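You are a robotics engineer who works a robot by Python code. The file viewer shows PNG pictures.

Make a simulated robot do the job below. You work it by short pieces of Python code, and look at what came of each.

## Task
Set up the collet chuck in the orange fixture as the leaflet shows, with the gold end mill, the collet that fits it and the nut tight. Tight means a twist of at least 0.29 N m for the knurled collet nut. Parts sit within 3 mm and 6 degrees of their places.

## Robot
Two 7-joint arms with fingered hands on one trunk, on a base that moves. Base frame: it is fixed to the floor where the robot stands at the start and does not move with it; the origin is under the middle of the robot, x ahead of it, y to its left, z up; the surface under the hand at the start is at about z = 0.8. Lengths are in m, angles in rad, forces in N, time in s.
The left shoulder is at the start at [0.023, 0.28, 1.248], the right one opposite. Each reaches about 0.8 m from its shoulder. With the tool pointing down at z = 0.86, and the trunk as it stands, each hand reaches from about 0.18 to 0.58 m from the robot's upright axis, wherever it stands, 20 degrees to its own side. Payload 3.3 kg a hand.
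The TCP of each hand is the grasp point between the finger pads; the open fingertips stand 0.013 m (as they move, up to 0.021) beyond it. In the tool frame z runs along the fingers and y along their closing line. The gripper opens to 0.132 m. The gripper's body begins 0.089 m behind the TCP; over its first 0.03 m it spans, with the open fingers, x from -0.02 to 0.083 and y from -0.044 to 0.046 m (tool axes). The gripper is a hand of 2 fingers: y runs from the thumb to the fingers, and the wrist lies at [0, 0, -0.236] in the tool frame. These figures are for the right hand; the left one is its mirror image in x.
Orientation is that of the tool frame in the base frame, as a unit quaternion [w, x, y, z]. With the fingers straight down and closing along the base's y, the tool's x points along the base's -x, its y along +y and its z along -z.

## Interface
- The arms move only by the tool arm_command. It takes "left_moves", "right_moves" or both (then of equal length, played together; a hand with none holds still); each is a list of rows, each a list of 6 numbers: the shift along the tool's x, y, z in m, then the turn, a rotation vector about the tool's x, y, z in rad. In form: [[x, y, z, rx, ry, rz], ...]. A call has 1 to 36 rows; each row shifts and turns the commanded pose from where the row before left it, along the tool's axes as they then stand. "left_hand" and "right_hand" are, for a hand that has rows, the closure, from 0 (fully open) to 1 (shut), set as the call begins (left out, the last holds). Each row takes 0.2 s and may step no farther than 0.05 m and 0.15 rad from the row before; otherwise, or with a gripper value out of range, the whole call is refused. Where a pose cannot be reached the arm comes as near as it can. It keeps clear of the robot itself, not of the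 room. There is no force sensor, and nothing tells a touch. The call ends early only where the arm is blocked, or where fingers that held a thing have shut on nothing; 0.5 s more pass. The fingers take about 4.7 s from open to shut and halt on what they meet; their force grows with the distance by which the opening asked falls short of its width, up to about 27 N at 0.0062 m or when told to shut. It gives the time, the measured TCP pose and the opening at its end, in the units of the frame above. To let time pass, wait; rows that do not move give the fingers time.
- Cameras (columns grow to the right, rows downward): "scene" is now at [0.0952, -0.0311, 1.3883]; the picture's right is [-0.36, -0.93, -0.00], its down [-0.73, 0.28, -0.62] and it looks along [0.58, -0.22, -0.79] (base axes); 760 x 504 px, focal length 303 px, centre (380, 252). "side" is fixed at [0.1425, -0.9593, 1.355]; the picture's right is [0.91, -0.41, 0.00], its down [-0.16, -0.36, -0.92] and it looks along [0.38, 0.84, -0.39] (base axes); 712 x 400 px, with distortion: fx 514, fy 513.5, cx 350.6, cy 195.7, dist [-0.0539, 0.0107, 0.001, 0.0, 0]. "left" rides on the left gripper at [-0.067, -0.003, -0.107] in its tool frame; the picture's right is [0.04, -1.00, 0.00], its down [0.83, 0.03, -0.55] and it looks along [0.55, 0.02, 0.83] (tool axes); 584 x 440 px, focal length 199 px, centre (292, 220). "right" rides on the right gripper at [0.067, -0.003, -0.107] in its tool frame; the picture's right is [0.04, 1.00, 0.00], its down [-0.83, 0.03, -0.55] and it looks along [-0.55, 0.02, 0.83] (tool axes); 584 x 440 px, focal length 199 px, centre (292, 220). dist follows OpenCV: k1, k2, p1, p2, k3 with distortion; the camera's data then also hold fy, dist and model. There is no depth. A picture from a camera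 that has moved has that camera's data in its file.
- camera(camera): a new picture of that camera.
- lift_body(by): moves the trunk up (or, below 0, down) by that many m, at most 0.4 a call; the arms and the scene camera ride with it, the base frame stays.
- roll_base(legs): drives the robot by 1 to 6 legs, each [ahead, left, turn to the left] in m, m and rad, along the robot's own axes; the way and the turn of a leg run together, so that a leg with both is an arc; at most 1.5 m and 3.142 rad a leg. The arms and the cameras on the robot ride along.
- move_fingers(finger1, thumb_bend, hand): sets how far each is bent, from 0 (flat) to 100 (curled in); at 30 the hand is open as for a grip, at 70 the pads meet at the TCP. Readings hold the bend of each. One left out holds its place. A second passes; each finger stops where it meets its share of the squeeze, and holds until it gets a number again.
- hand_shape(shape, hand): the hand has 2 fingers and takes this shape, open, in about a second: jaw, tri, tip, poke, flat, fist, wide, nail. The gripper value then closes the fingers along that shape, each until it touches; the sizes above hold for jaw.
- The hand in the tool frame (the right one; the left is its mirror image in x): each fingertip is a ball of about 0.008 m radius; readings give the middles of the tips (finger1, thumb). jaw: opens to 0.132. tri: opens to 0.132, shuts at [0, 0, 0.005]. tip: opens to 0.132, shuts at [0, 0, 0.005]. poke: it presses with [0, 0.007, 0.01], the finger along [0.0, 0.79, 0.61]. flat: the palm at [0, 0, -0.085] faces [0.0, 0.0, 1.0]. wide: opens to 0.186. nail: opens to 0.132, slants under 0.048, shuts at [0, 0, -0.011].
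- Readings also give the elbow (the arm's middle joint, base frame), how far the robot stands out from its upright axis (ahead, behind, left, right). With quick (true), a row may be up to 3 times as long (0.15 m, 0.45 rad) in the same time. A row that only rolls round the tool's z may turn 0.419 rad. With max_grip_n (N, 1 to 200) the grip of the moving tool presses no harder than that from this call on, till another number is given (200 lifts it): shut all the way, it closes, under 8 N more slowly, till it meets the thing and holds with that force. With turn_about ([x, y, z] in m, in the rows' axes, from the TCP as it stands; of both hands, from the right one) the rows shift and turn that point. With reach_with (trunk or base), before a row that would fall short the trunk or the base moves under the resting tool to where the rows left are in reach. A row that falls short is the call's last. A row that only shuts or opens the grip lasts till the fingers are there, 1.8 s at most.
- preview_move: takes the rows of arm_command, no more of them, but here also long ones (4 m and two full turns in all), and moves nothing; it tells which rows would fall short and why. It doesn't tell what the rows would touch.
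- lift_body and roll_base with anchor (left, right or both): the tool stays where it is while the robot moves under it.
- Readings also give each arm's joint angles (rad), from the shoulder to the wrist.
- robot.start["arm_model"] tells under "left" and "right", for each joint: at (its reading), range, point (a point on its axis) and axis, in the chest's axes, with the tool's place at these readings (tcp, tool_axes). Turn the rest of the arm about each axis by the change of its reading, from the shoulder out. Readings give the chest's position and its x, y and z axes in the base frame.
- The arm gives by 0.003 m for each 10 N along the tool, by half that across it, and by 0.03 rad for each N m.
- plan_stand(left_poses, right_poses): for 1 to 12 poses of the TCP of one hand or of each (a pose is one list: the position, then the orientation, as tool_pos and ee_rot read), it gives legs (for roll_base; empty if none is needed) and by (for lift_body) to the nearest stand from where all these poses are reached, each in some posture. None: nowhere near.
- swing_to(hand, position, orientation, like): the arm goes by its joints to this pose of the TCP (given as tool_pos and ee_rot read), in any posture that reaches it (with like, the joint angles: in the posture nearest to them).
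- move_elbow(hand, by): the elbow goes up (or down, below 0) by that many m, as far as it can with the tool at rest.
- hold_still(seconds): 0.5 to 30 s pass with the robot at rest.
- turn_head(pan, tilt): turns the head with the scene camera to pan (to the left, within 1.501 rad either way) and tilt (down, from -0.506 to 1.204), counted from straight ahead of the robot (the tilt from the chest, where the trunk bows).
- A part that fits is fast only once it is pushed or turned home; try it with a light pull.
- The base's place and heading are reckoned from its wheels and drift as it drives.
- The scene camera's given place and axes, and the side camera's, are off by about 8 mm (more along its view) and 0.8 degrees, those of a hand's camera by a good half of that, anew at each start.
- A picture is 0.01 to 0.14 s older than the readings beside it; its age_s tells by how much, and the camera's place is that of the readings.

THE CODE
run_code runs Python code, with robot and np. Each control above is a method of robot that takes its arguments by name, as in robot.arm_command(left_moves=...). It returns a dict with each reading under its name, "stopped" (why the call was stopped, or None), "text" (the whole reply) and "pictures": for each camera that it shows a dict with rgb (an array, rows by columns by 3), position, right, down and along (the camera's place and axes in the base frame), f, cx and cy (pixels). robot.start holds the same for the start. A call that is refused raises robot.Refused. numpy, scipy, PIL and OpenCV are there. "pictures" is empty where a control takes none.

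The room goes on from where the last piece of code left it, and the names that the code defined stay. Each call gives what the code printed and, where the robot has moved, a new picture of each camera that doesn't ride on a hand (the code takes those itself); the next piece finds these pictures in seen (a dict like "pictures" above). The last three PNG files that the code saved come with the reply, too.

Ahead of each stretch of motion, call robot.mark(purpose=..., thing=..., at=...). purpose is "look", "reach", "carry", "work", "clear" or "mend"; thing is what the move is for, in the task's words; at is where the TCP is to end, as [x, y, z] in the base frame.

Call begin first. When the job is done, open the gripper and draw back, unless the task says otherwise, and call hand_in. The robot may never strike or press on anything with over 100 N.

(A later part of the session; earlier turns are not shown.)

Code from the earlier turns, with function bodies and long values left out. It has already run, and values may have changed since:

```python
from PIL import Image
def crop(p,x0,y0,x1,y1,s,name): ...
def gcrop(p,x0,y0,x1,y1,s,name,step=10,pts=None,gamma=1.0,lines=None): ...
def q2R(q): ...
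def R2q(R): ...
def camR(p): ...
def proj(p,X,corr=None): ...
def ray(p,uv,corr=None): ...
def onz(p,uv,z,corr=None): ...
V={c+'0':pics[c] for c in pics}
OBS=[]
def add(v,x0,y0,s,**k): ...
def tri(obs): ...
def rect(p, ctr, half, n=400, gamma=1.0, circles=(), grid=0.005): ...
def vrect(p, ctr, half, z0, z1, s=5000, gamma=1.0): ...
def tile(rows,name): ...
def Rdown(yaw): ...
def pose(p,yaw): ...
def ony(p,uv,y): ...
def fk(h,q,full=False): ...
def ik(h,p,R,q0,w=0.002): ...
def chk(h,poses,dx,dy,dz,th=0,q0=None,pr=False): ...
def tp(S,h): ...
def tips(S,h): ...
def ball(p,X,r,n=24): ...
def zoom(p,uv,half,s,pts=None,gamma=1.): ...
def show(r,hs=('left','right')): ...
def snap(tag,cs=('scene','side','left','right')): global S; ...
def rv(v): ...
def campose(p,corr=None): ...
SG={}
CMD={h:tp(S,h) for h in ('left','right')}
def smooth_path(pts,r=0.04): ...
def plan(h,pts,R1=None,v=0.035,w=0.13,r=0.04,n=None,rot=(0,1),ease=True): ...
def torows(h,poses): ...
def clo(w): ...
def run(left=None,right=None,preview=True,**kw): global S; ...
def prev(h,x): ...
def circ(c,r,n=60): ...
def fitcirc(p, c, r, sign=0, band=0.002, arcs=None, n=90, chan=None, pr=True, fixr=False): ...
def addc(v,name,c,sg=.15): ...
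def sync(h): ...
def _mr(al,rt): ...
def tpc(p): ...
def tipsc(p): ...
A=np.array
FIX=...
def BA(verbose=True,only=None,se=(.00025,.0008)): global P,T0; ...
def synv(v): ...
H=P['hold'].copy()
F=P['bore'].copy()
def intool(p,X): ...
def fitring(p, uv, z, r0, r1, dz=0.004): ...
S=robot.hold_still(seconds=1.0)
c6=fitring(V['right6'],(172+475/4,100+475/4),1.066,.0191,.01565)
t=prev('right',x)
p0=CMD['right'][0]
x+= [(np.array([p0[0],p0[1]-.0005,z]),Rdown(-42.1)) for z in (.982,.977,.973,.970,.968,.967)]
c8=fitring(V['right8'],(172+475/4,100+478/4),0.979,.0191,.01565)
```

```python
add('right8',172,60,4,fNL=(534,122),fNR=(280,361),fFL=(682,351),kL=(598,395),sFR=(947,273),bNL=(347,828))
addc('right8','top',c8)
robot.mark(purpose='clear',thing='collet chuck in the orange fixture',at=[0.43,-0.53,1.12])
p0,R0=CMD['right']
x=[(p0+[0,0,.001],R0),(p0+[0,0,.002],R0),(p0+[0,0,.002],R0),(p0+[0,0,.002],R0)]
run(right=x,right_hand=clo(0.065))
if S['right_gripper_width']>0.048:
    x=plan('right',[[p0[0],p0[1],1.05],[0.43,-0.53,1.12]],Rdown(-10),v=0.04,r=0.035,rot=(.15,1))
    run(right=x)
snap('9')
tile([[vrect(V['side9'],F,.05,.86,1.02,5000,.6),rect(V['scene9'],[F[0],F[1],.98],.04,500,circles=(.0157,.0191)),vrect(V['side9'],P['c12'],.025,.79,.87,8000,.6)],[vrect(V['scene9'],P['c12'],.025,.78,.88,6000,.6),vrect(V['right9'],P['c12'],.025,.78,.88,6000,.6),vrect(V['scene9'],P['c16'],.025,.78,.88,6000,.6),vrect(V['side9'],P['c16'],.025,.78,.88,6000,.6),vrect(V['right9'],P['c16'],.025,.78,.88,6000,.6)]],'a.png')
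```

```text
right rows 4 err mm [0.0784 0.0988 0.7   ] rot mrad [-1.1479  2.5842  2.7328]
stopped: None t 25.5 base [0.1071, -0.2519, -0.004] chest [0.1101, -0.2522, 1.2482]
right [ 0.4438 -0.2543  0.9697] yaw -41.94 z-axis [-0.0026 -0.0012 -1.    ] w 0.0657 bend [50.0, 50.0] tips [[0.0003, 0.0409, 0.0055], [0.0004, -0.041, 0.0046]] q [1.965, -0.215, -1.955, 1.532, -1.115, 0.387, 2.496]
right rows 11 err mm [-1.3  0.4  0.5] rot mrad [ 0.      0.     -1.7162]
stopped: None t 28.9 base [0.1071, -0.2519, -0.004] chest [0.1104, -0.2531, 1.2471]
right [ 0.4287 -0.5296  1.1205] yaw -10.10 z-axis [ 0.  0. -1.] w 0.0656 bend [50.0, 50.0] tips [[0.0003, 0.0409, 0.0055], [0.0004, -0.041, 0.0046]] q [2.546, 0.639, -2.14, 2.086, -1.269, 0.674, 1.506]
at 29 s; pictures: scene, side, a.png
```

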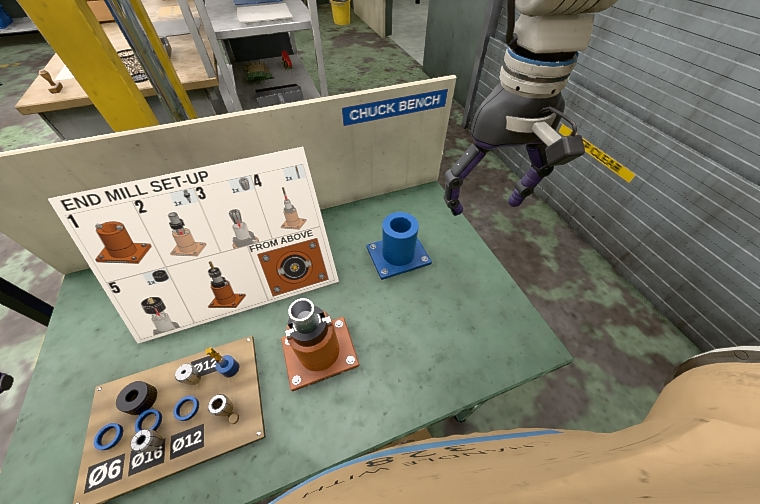

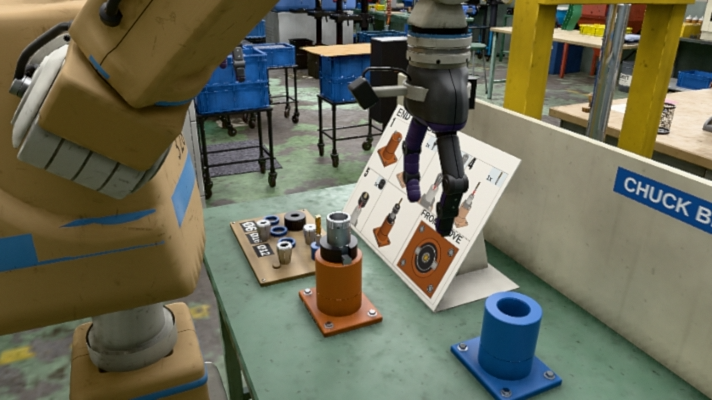

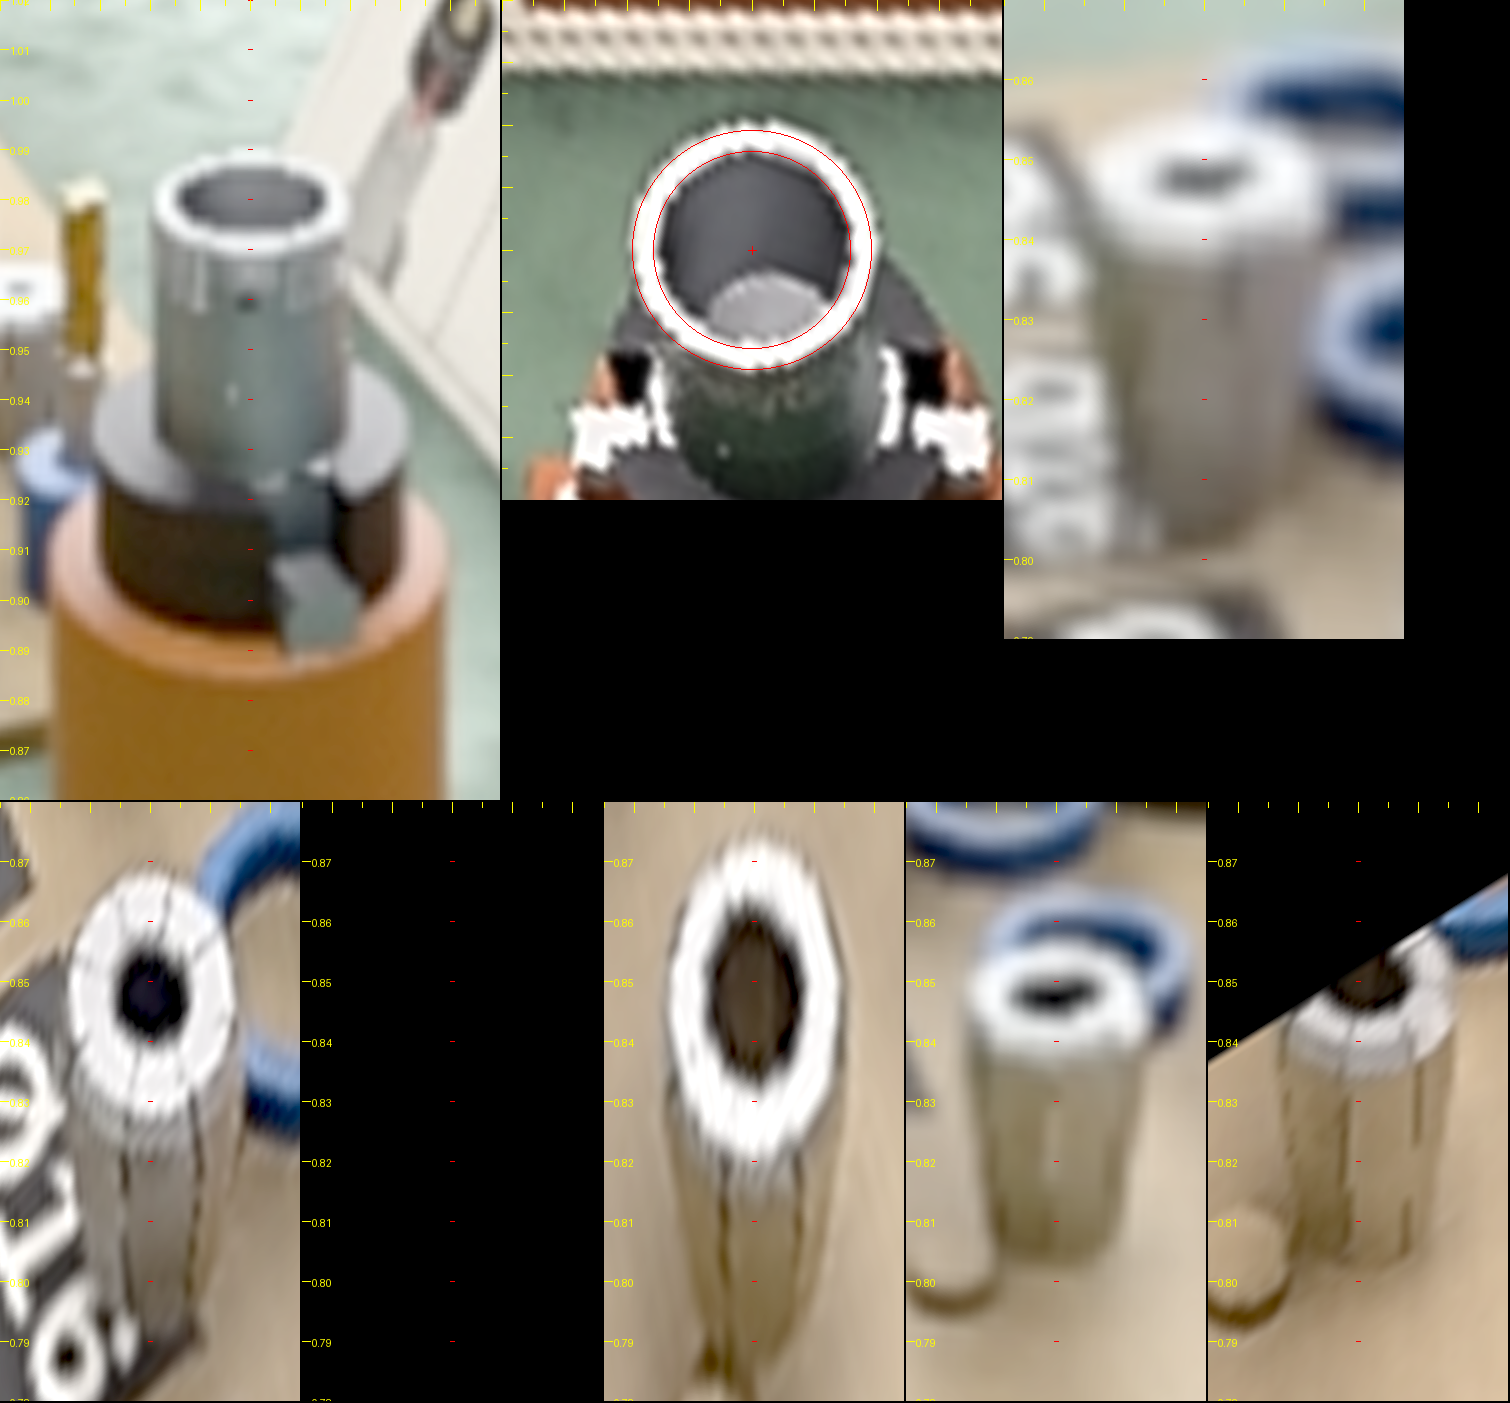

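```python
def ringc(v,c,r0=.0193,r1=.0155,arcs=None,band=.002):
    a,ra=fitcirc(V[v],c,r0,-1,band=band); b,rb=fitcirc(V[v],c,r1,1,arcs=arcs,band=band); return (a+b)/2
T=np.array([F[0],F[1],.98])
for v in ['scene9','side9','right9','left9']: addc(v,'top',ringc(v,T),.2)
def autopts(v,names,half=None):
    # bright blobs (bolts, screws) near their predicted place
    p=V[v]; out={}
    for n in names:
        r=0.0078 if n[0] in 'fb' else 0.004
        uv=proj(p,P[n]); Hh,W=p['rgb'].shape[:2]
        if not(8<uv[0]<W-8 and 8<uv[1]<Hh-8): continue
        out[n]=uv
    return out
for v in ['scene9','left9']:
    for n,r in [('c12',.006),('c16',.008)]: addc(v,n,fitcirc(V[v],P[n],r,1)[0],.2)
    addc(v,'nut',fitcirc(V[v],P['nut'],.0095,1)[0],.2)
for o in list(OBS):
    if o[0]=='side0' and o[1] not in('hold','bore'): OBS.append(('side9',o[1],o[2])); SG[('side9',o[1])]=.6
BA(only=['top','bore','c12','mill','nut','sNR'],se=(.0006,.001))
Cc=P['c12'].copy(); YW=45
sync('left')
x=plan('left',[[Cc[0],Cc[1],0.96],[Cc[0],Cc[1],0.885]],Rdown(YW),v=0.035,r=0.06,rot=(0,.85))
t=prev('left',x)
if t.startswith('every row'):
    robot.mark(purpose='reach',thing='12 mm collet',at=[float(Cc[0]),float(Cc[1]),0.847])
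    run(left=x,left_hand=clo(0.052))
    snap('10',('scene','side','left'))
    p=V['left10']; print(tpc(p))
    gcrop(p,142,20,442,300,4,'a.png',step=20,gamma=.8,pts=np.vstack([proj(p,circ(Cc,.006,20)),proj(p,np.array(list(P.values())))]+[ball(p,X,.008) for X in tipsc(p)]))
```

```text
circle [ 0.4444 -0.2544  0.98  ] r 0.01947 mad mm 0.199
circle [ 0.4441 -0.2543  0.98  ] r 0.01540 mad mm 0.174
circle [ 0.4442 -0.2544  0.98  ] r 0.02044 mad mm 0.492
circle [ 0.4442 -0.2539  0.98  ] r 0.01499 mad mm 0.466
circle [ 0.4451 -0.2514  0.98  ] r 0.01926 mad mm 0.117
circle [ 0.4449 -0.2513  0.98  ] r 0.01563 mad mm 0.097
circle [ 0.443  -0.2543  0.98  ] r 0.01909 mad mm 0.190
circle [ 0.443  -0.2545  0.98  ] r 0.01579 mad mm 0.088
circle [0.3898 0.0347 0.8484] r 0.00644 mad mm 0.252
circle [ 0.4011 -0.0777  0.8484] r 0.00858 mad mm 0.193
circle [0.4704 0.0618 0.8385] r 0.00997 mad mm 0.174
circle [0.3889 0.0355 0.8484] r 0.00645 mad mm 0.175
circle [ 0.4004 -0.0773  0.8484] r 0.00826 mad mm 0.195
circle [0.4699 0.0631 0.8385] r 0.01033 mad mm 0.122
scene [ 0.0061 -0.0058 -0.0026  0.0033 -0.0034  0.0012] [0.001  0.0012 0.0013 0.0019 0.0016 0.0018]
side [ 0.0024  0.0024  0.0153 -0.0071  0.008  -0.0018] [0.0015 0.0017 0.0015 0.002  0.0016 0.0019]
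left [-0.0007  0.0019 -0.0014 -0.0012 -0.0003 -0.0014] [0.0007 0.0012 0.0012 0.0022 0.002  0.0016]
right [ 0.0022  0.0018 -0.0011 -0.0006 -0.0015 -0.0072] [0.0005 0.0007 0.0011 0.0015 0.0013 0.0017]
T0 [-0.0017  0.0012  0.0007]
bore [ 0.444  -0.2543  0.9109] [0.0006 0.0005 0.0012]
c12 [0.3901 0.0343 0.8478] [0.0009 0.0007 0.0014]
mill [ 0.4701 -0.09    0.903 ] [0.0007 0.0005 0.0013]
nut [0.4709 0.0617 0.8377] [0.0009 0.0007 0.0015]
sNR [ 0.3433 -0.126   0.8086] [0.0008 0.0006 0.0013]
top [ 0.4442 -0.2546  0.9802] [0.0006 0.0004 0.0011]
rms 0.632090324950007 [('scene0', 'r6', array([-2.6, -0.5])), ('scene0', 'kL', array([-0.1, -2.9]))]
fix [-0.4 -0.4 -1.1 -0.9  0.3 -0.   0.1 -0.3  1.1 -0.1  1.5  0.2  0.2 -0.1  2.7 -0.1 -0.6  0.2 -1.3  0.7  0.1 -1.7]
view noise rms mm/mrad [0.2749 0.2809 0.3539 0.3918 0.2153 0.2665]
every row is in reach
left fingertips at the last pose, as now bent (base frame): [[0.337, 0.086, 0.881], [0.442, -0.019, 0.881]]
left rows 11 err mm [0.2246 0.185  3.3   ] rot mrad [-5.542  -2.2956  0.4926]
stopped: None t 32.3 base [0.1071, -0.2519, -0.004] chest [0.1097, -0.2544, 1.2491]
left [0.3903 0.0345 0.8883] yaw 45.03 z-axis [ 0.0023 -0.0055 -1.    ] w 0.0511 bend [54.0, 54.0] tips [[-0.0006, 0.0339, 0.0048], [-0.0003, -0.0352, 0.0053]] q [1.829, 0.756, -2.196, 2.257, -1.098, -0.145, -0.942]
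(array([0.3906, 0.0342, 0.8871]), array([[-0.7082, -0.706 ,  0.0037],
       [-0.706 ,  0.7082, -0.0061],
       [ 0.0017, -0.0069, -1.    ]]))
at 32 s; pictures: scene, side, a.png
```

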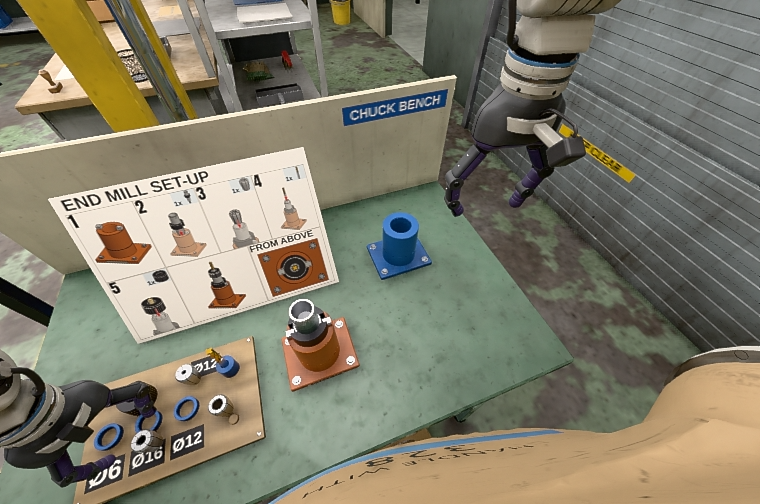

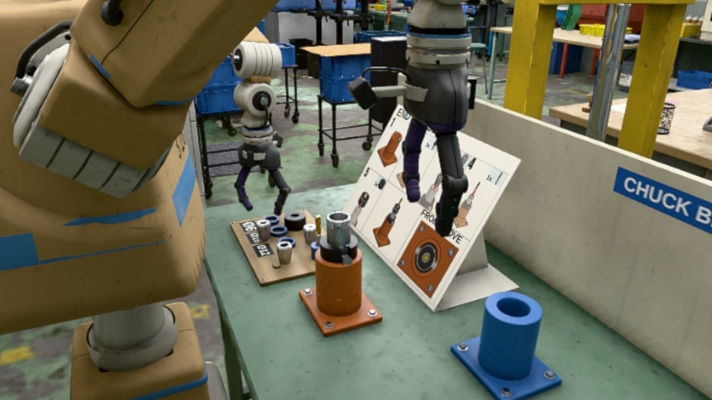

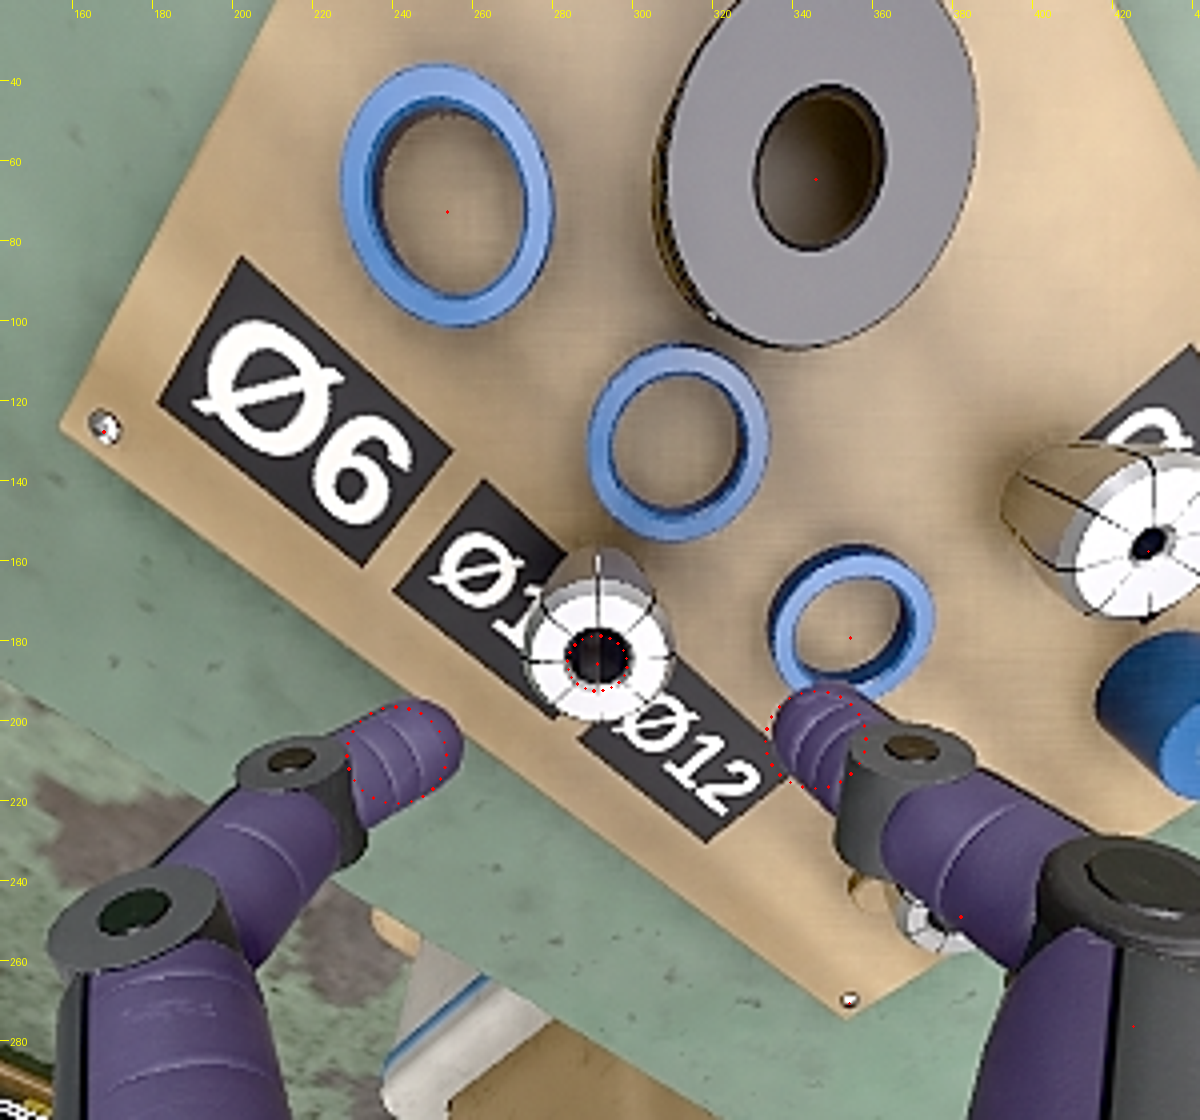

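```python
p=V['left10']
c,r=fitcirc(p,P['c12'],.007,1); addc('left10','c12',c)
fitcirc(p,c,.0137,-1,band=.001)
c,r=fitcirc(p,P['nut'],.010,1); addc('left10','nut',c)
fitcirc(p,c,.024,0,band=.001,arcs=[(90,300)])
c,r=fitcirc(p,P['c6'],.0137,-1,band=.0015); addc('left10','c6',c,.3)
for n in ['r6','r12']:
    for v in ['left10','left9','scene9','left0']:
        c,r=fitcirc(V[v],P[n],.0135,1,band=.0015); addc(v,n+'t',c,.4)
OBS[:]=[o for o in OBS if o[1] not in('r6t','r12t')]
add('left10',142,20,4,sNL=(105,428),sNR=(849,1000))
Image.fromarray(p['rgb']).resize((1168,880),Image.BICUBIC).save('a.png')
tile([[rect(p,P['c12'],.02,500,circles=(.006,.0155)),rect(p,P['c6'],.02,500,circles=(.003,.0155)),vrect(p,P['c6'],.025,.79,.87,8000)],[zoom(V[v],proj(V[v],X),32,6,ball(V[v],X,.008),.6) for v in ['side10','scene10'] for X in tipsc(p)]],'b.png')
```

```text
circle [0.3907 0.0346 0.8478] r 0.00717 mad mm 0.086
circle [0.3908 0.0346 0.8478] r 0.01352 mad mm 0.099
circle [0.4718 0.062  0.8377] r 0.01035 mad mm 0.049
circle [0.472  0.0618 0.8377] r 0.02414 mad mm 0.076
circle [ 0.4771 -0.0255  0.8482] r 0.01357 mad mm 0.123
circle [0.4282 0.1049 0.8175] r 0.01416 mad mm 0.171
circle [0.4265 0.1047 0.8175] r 0.01483 mad mm 0.175
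circle [0.4266 0.1046 0.8175] r 0.01408 mad mm 0.352
circle [0.4263 0.1045 0.8175] r 0.01480 mad mm 0.122
circle [ 0.4266 -0.0142  0.817 ] r 0.01415 mad mm 0.252
circle [ 0.4256 -0.0147  0.817 ] r 0.01495 mad mm 0.146
circle [ 0.4252 -0.0145  0.817 ] r 0.01471 mad mm 0.382
circle [ 0.4252 -0.0149  0.817 ] r 0.01493 mad mm 0.138
at 32 s; pictures: a.png, b.png
```

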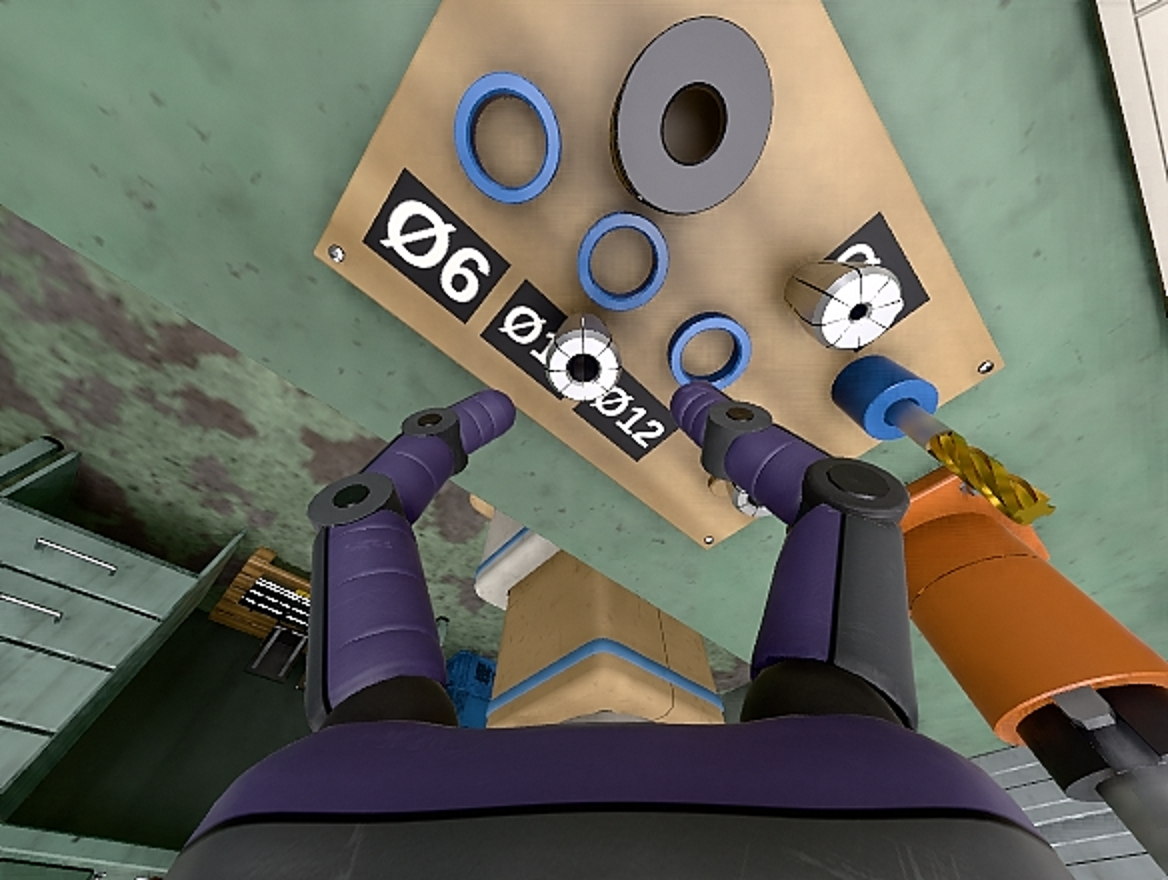

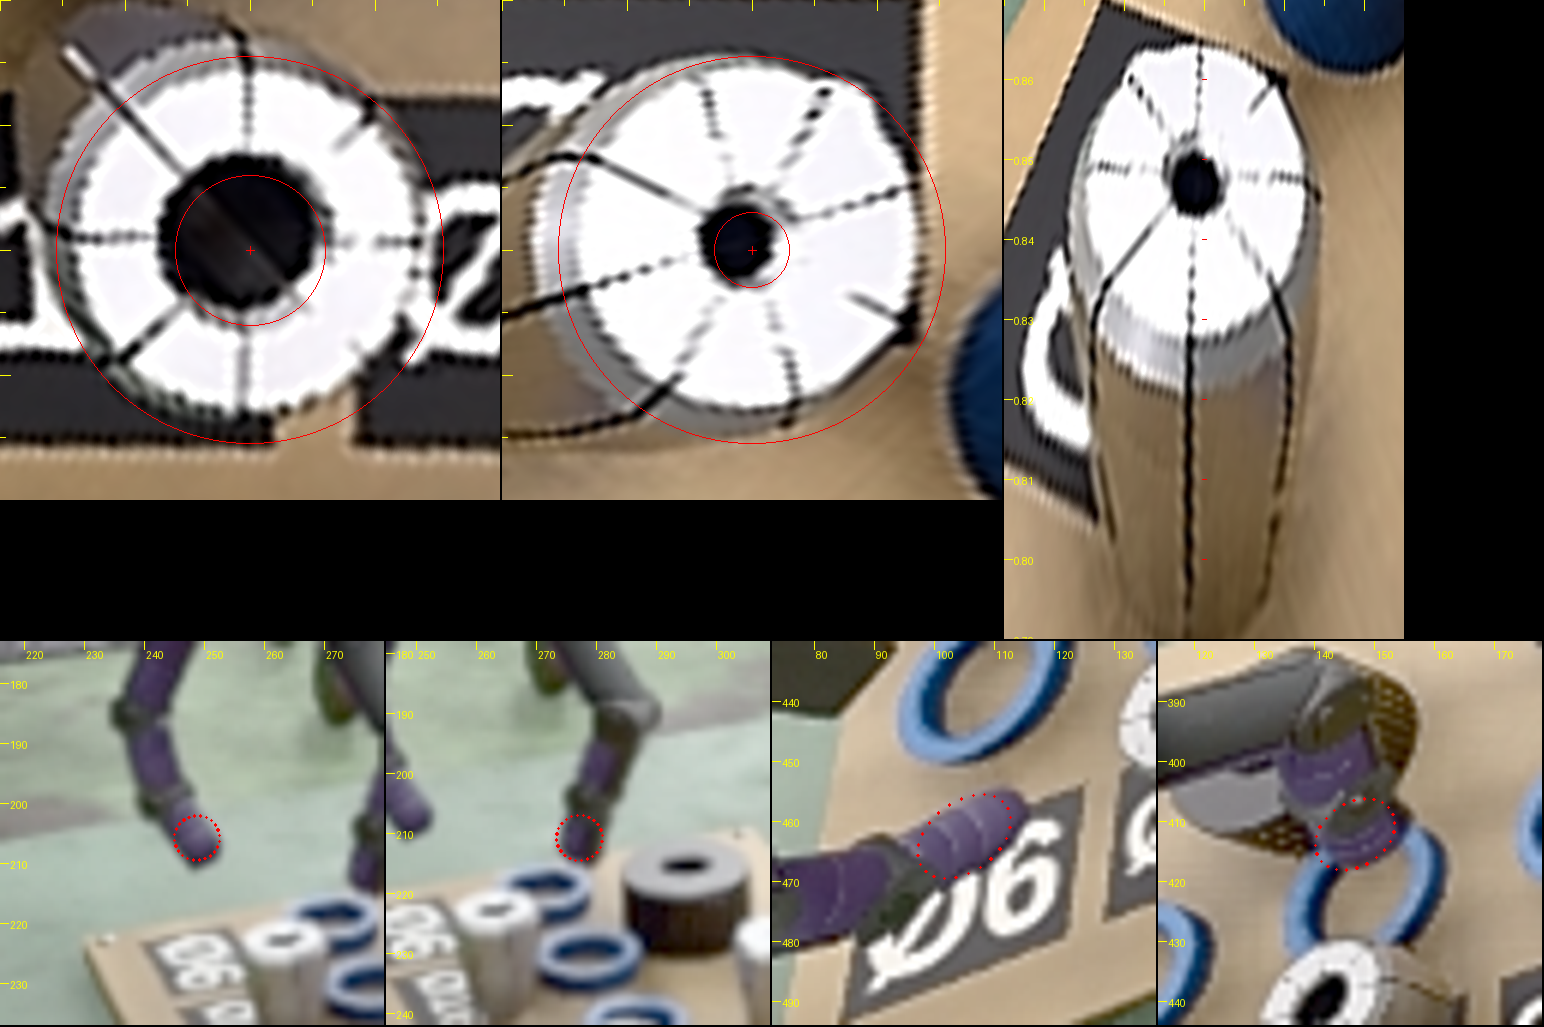

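```python
l=tipsc(p)
FIX+=[('left10',(l[0]+l[1])/2,A([296.3,205.5]),A([.6,3])),('side10',l[0],A([249,206.3]),A([.5,1.5])),('side10',l[1],A([277.3,210.5]),A([.5,1.5]))]
add('left10',0,0,2,sFR=(985,367))
BA(only=['top','bore','c12','mill','nut','sNR'],se=(.0006,.001))
print(p['e'],intool(p,P['c12']))
fitcirc(p,P['c12'],.007,1); fitcirc(p,P['c12'],.0136,-1,band=.001)
```

```text
scene [ 0.0062 -0.0058 -0.0035  0.0027 -0.0038  0.0015] [0.0009 0.0012 0.001  0.0018 0.0015 0.0015]
side [ 0.0024  0.0029  0.0143 -0.0063  0.0075 -0.0011] [0.0014 0.0016 0.0012 0.0017 0.0014 0.0018]
left [-0.0013  0.0026 -0.0015 -0.0017 -0.0003 -0.002 ] [0.0006 0.0008 0.0011 0.0017 0.0017 0.0012]
right [ 0.0021  0.0016 -0.0015 -0.0001 -0.0008 -0.007 ] [0.0004 0.0006 0.0009 0.0014 0.0012 0.0014]
T0 [-0.0017  0.0011  0.0008]
bore [ 0.4436 -0.254   0.9108] [0.0004 0.0004 0.001 ]
c12 [0.3893 0.0349 0.8483] [0.0005 0.0005 0.0011]
mill [ 0.4696 -0.0895  0.9032] [0.0005 0.0004 0.0011]
nut [0.4704 0.0624 0.838 ] [0.0005 0.0005 0.0012]
sNR [ 0.3427 -0.1254  0.8085] [0.0005 0.0005 0.0011]
top [ 0.4438 -0.2543  0.9803] [0.0004 0.0004 0.001 ]
rms 0.6390482278693248 [('scene0', 'r6', array([-2.6, -0.5])), ('scene0', 'kL', array([-0.1, -2.8]))]
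fix [-0.2 -0.4 -1.1 -0.9  0.4 -0.1  0.1 -0.4  1.3 -0.2  1.6  0.1  0.2 -0.1  2.6 -0.  -0.5  0.3 -1.5  0.8  0.8 -2.1 -1.9  0.   0.4 -0.2  0.6  0.3]
view noise rms mm/mrad [0.2917 0.262  0.3328 0.5328 0.2058 0.2383]
[-0.0006  0.0003 -0.     -0.0005 -0.0001  0.0001] [0.0001 0.0011 0.0388]
circle [0.3901 0.0356 0.8483] r 0.00633 mad mm 0.143
circle [0.3894 0.0349 0.8483] r 0.01352 mad mm 0.100
at 32 s; pictures: none, as the robot has not moved
```

```python
def rel(h,d,R1=None,**k):
    return plan(h,[CMD[h][0]+np.array(d)],R1,**k)
t,R=tpc(p)
d=R@A([0.0001,0.0013,0.0390])
run(left=rel('left',d,v=0.015),left_hand=clo(0.043))
snap('11',('scene','side','left'))
p=V['left11']; print(tpc(p))
def fitdisc(p,c,r0,sign=-1,**k):
    c=np.array(c)
    ca,ra=fitcirc(p,c,r0,sign,pr=False,**k); C,_=campose(p); c=C+(ca-C)*r0/ra
    k['band']=.001
    for it in range(2):
        ca,ra=fitcirc(p,c,r0,sign,pr=False,**k); c=C+(ca-C)*r0/ra
    return c
c,r=fitcirc(p,P['c12'],.0135,-1,band=.0015); print(intool(p,c)); print(intool(p,fitdisc(p,c,.01352,band=.001)))
gcrop(p,192,120,392,280,6,'a.png',step=20,gamma=.8,pts=np.vstack([proj(p,circ(c,.0135,40)),proj(p,np.array(list(P.values())))]+[ball(p,X,.008) for X in tipsc(p)]))
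```

```text
left rows 5 err mm [ 0.5707 -1.6263  2.5078] rot mrad [-5.542  -2.2956  0.4926]
stopped: None t 33.7 base [0.1071, -0.2519, -0.004] chest [0.1107, -0.2532, 1.2463]
left [0.3898 0.0333 0.8485] yaw 45.03 z-axis [ 0.0023 -0.0055 -1.    ] w 0.0418 bend [57.0, 57.0] tips [[0.0, 0.0287, 0.0053], [-0.0001, -0.0296, 0.0054]] q [1.676, 0.752, -2.168, 2.175, -1.077, -0.241, -1.014]
(array([0.3895, 0.0348, 0.8481]), array([[-0.7073, -0.7069,  0.0022],
       [-0.7069,  0.7073, -0.0059],
       [ 0.0026, -0.0057, -1.    ]]))
circle [0.3895 0.0352 0.8483] r 0.01354 mad mm 0.076
[-0.0003  0.0003 -0.0002]
[-0.0003  0.0003 -0.0003]
at 34 s; pictures: scene, side, a.png
```

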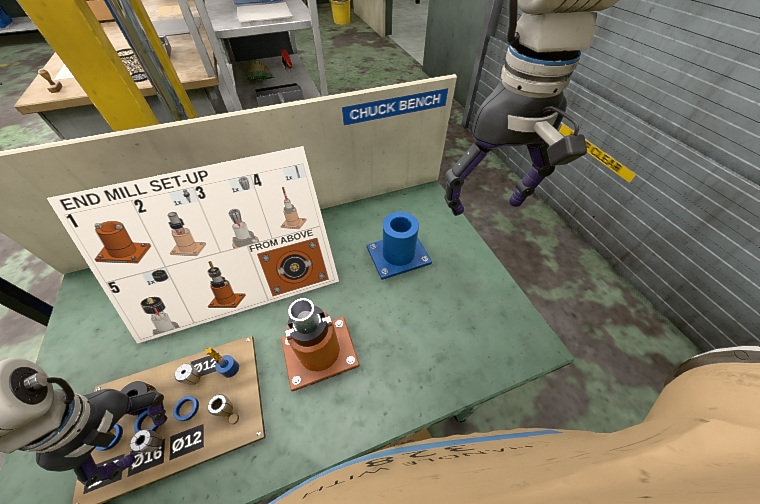

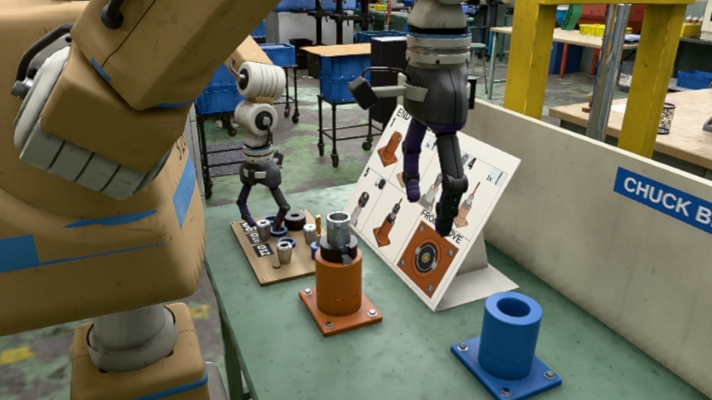

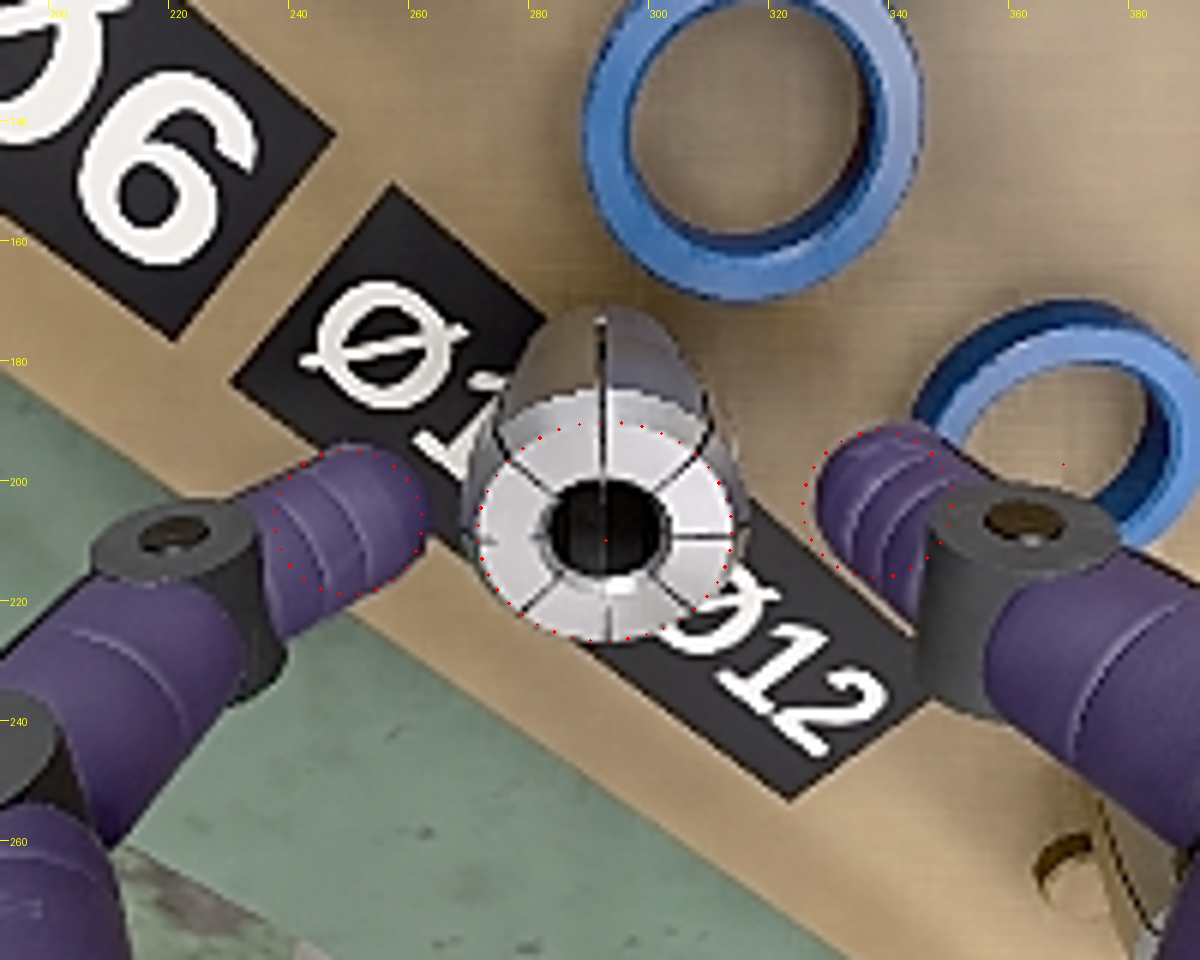

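```python
addc('left11','c12',c)
t,R=tpc(p)
x=rel('left',R@A([-0.0002,0.0015,0.001]),n=1)
run(left=x+x*5,left_hand=1.0,max_grip_n=12)
snap('12',('scene','side','left'))
p=V['left12']; print(tpc(p)[0])
c=fitdisc(p,P['c12'],.01352,band=.002); print(c,intool(p,c))
gcrop(p,192,120,392,280,6,'a.png',step=20,gamma=.8,pts=np.vstack([proj(p,circ(c,.0135,40)),proj(p,np.array(list(P.values())))]+[ball(p,X,.008) for X in tipsc(p)]))
```

```text
left rows 6 err mm [-0.4126 -0.5228  1.6169] rot mrad [-5.542  -2.2956  0.4926]
stopped: None t 35.2 base [0.1071, -0.2519, -0.004] chest [0.1108, -0.2532, 1.2462]
left [0.3879 0.0356 0.8466] yaw 45.03 z-axis [ 0.0023 -0.0055 -1.    ] w 0.0266 bend [62.0, 62.0] tips [[0.0005, 0.0216, 0.0056], [0.0001, -0.0201, 0.0036]] q [1.674, 0.759, -2.169, 2.178, -1.075, -0.246, -1.018]
[0.3896 0.0358 0.8463]
[0.3909 0.0361 0.8478] [-0.0011 -0.0007 -0.0015]
at 35 s; pictures: scene, side, a.png
```

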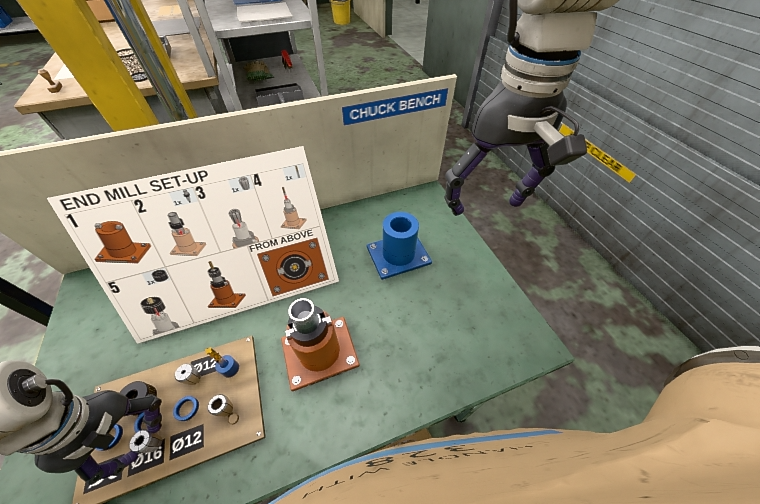

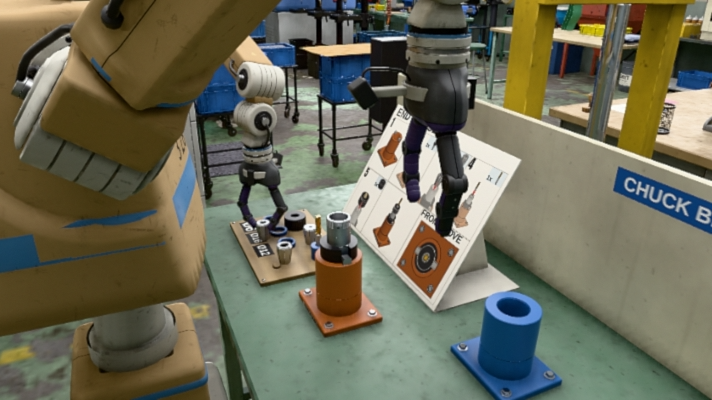

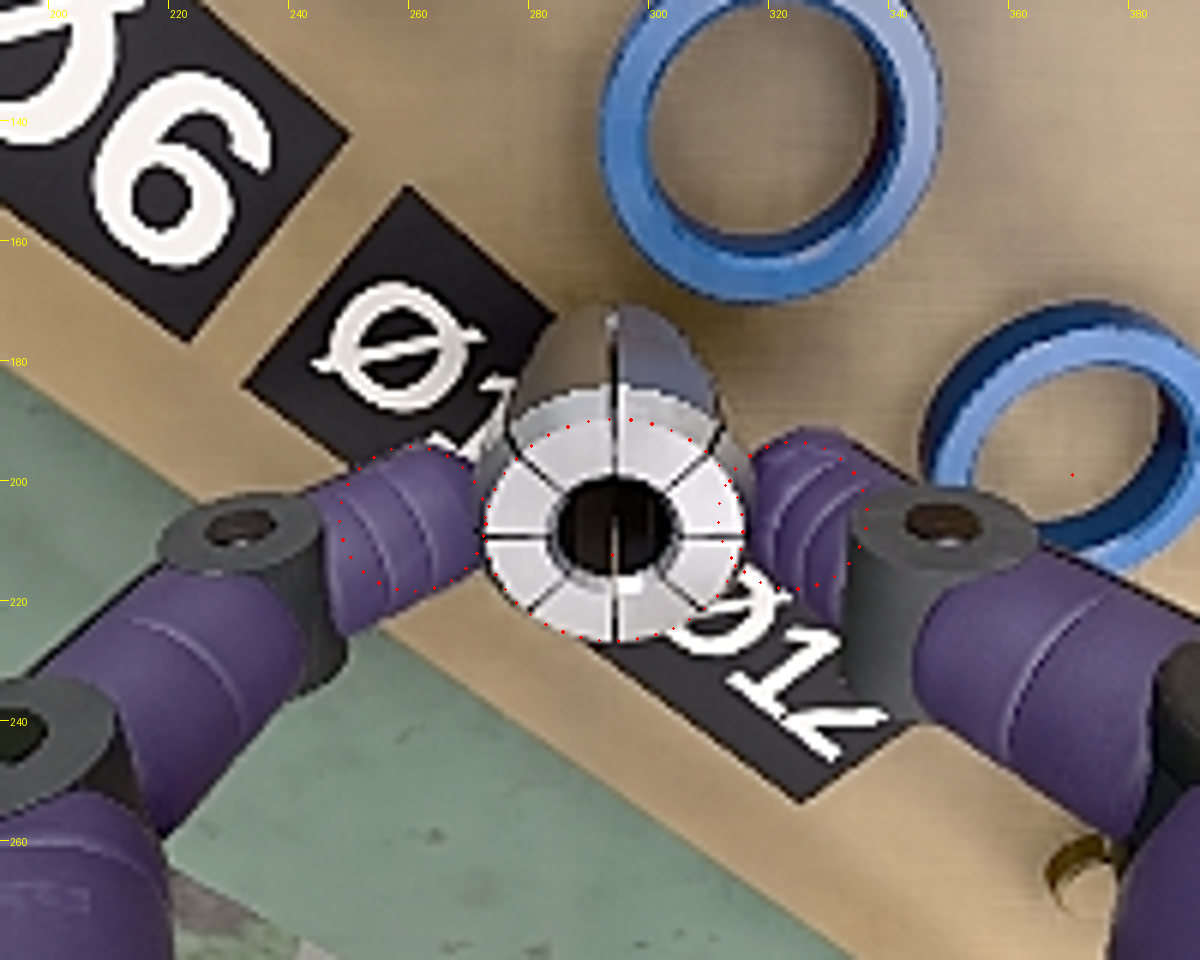

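```python
T=P['top'].copy()
robot.mark(purpose='carry',thing='12 mm collet into the chuck',at=[float(T[0]),float(T[1]),0.993])
g=intool(p,c)
run(left=rel('left',[0,0,0.025],v=0.01))
snap('13',('scene','side','left'))
p=V['left13']; t,R=tpc(p); print(t)
c=fitdisc(p,t+R@g,.01352,band=.002); print(c,intool(p,c))
gcrop(p,192,120,392,280,6,'a.png',step=20,gamma=.8,pts=np.vstack([proj(p,circ(c,.0135,40)),proj(p,circ(c-[0,0,.04],.0105,40))]))
tile([[vrect(V[v],c,.03,c[2]-.06,c[2]+.03,7000,.7) for v in ['side13','scene13','left13']]],'b.png')
```

```text
left rows 5 err mm [-1.5126 -0.2228  1.7169] rot mrad [-5.542  -2.2956  0.4926]
stopped: None t 36.5 base [0.1071, -0.2519, -0.004] chest [0.1108, -0.2532, 1.2462]
left [0.3868 0.0359 0.8717] yaw 45.03 z-axis [ 0.0023 -0.0055 -1.    ] w 0.0267 bend [62.0, 62.0] tips [[0.0005, 0.0216, 0.0056], [0.0001, -0.0201, 0.0036]] q [1.744, 0.777, -2.143, 2.238, -1.127, -0.19, -0.969]
[0.3887 0.0354 0.8708]
[0.3898 0.0356 0.8718] [-0.0009 -0.0007 -0.001 ]
at 37 s; pictures: scene, side, a.png, b.png
```

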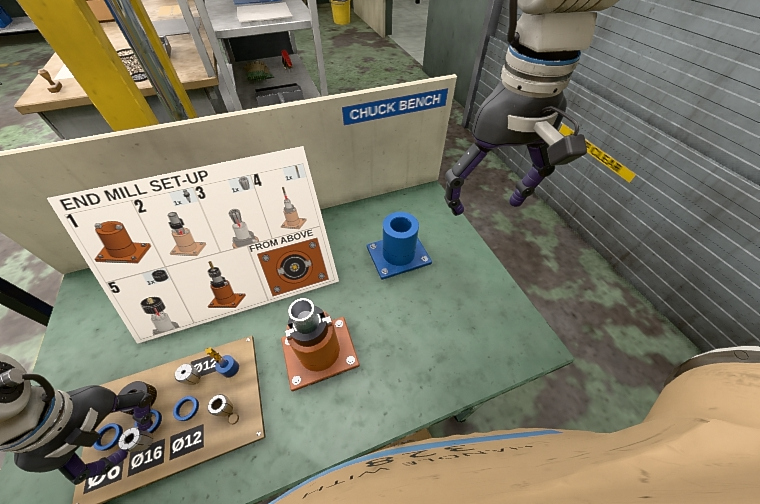

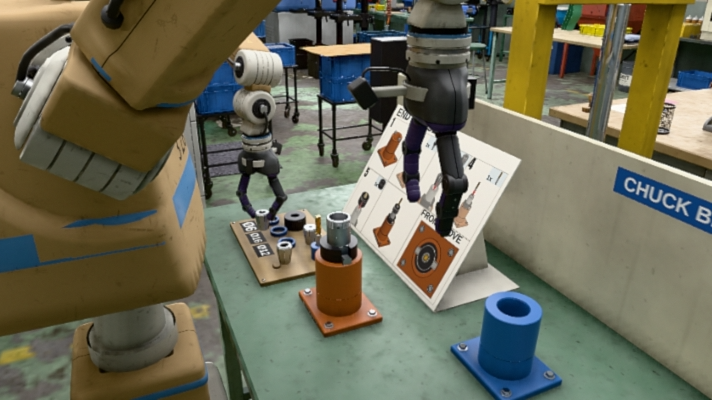

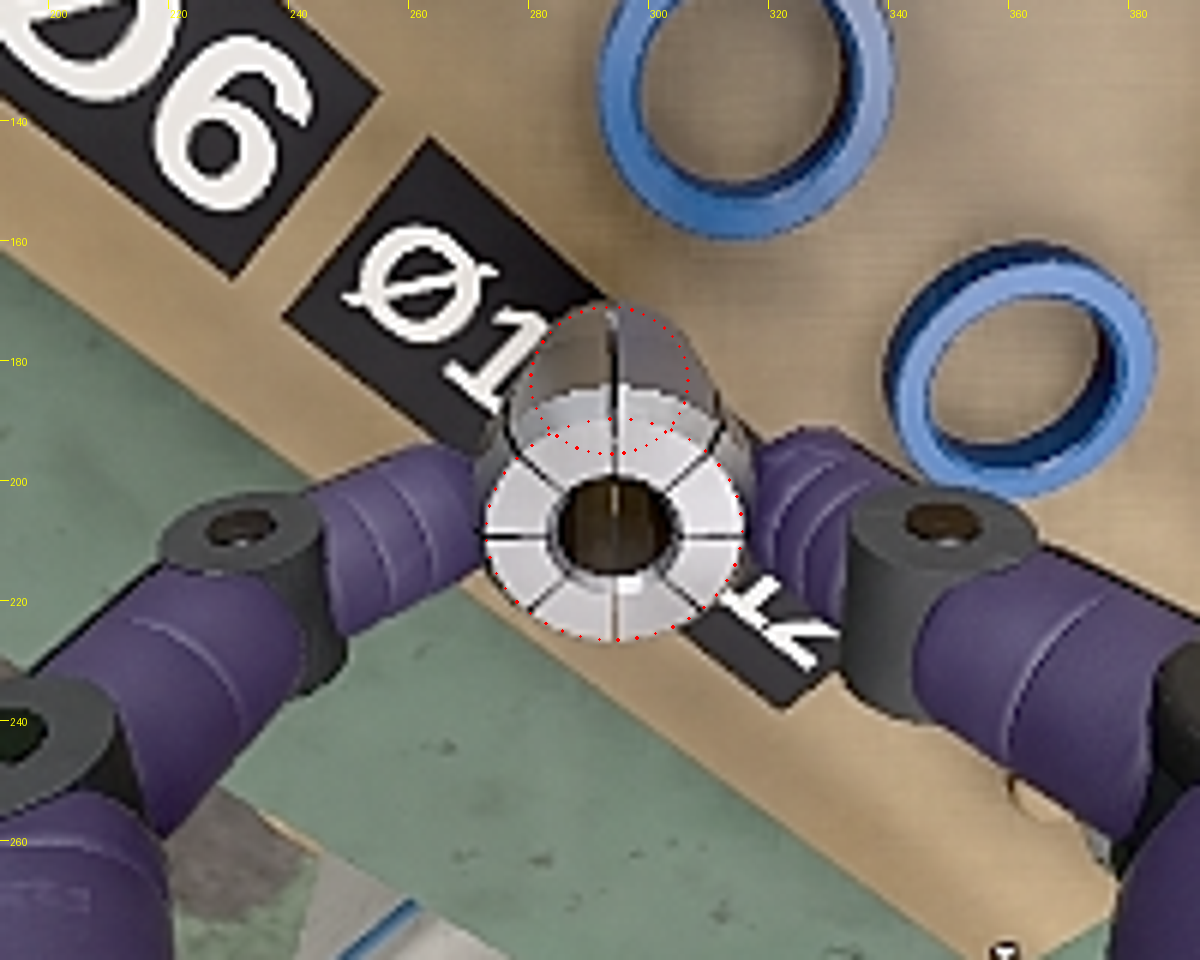

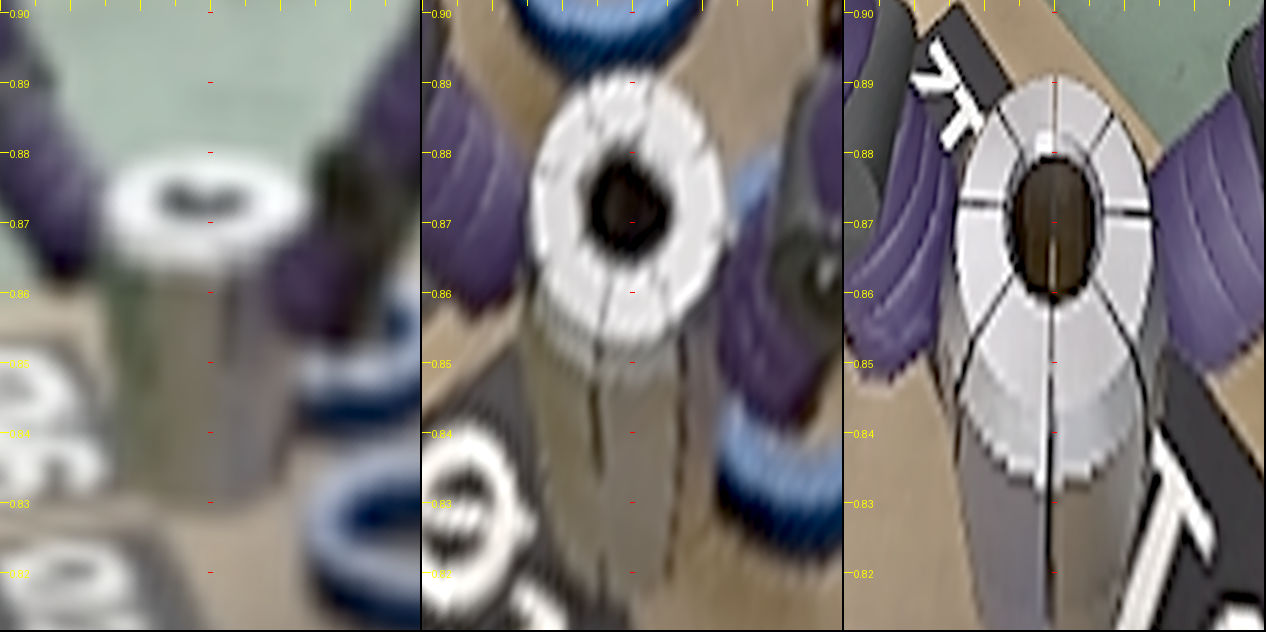

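```python
g=intool(p,c); off=Rdown(YW)@g
p0=CMD['left'][0]; G=T-off
x=plan('left',[[p0[0]+.005,p0[1]-.03,1.02],[G[0],G[1],1.06],[G[0],G[1],1.026]],v=0.03,r=[0.1,0.025])
t=prev('left',x)
print(np.array([a for a,_ in x]))
if t.startswith('every row'):
    run(left=x)
    snap('14')
    p=V['left14']; t,R=tpc(p); print(t,R[:,2])
    c=fitdisc(p,t+R@g,.01352,band=.002); print(c,intool(p,c))
    gcrop(p,192,80,392,260,6,'a.png',step=20,gamma=.8,pts=np.vstack([proj(p,circ(c,.0135,40)),proj(p,circ(T,.0191,40)),proj(p,np.array(list(P.values())))]))
    tile([[vrect(V[v],T,.028,.95,1.05,6500,.7) for v in ['side14','scene14','left14','right14']]],'b.png')
```

```text
every row is in reach
left fingertips at the last pose, as now bent (base frame): [[0.426, -0.239, 1.022], [0.456, -0.269, 1.023]]
[[ 0.3887  0.0338  0.8816]
 [ 0.3895  0.0292  0.9048]
 [ 0.3905  0.023   0.9338]
 [ 0.3923  0.013   0.9615]
 [ 0.395  -0.0021  0.9868]
 [ 0.3989 -0.0229  1.0074]
 [ 0.4036 -0.0479  1.0224]
 [ 0.4087 -0.0754  1.0318]
 [ 0.4142 -0.1041  1.0369]
 [ 0.4196 -0.1329  1.0413]
 [ 0.425  -0.1616  1.0457]
 [ 0.4305 -0.1904  1.0502]
 [ 0.4359 -0.2192  1.0546]
 [ 0.4413 -0.2475  1.0535]
 [ 0.4426 -0.2545  1.0359]
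 [ 0.4426 -0.2545  1.026 ]]
left rows 16 err mm [-1.2912 -0.0164  2.2   ] rot mrad [ 0.7652 -1.8473  0.4926]
stopped: None t 40.7 base [0.1071, -0.2519, -0.004] chest [0.1111, -0.2571, 1.2476]
left [ 0.4413 -0.2545  1.0282] yaw 45.03 z-axis [ 0.0018  0.0008 -1.    ] w 0.0267 bend [62.0, 62.0] tips [[0.0004, 0.0207, 0.0048], [0.0001, -0.0201, 0.0036]] q [2.098, -0.188, -1.869, 1.541, -1.182, 0.508, -0.599]
[ 0.4411 -0.2548  1.0276] [ 0.0019 -0.0007 -1.    ]
[ 0.4426 -0.2544  1.0292] [-0.0013 -0.0007 -0.0016]
at 41 s; pictures: scene, side, a.png, b.png
```

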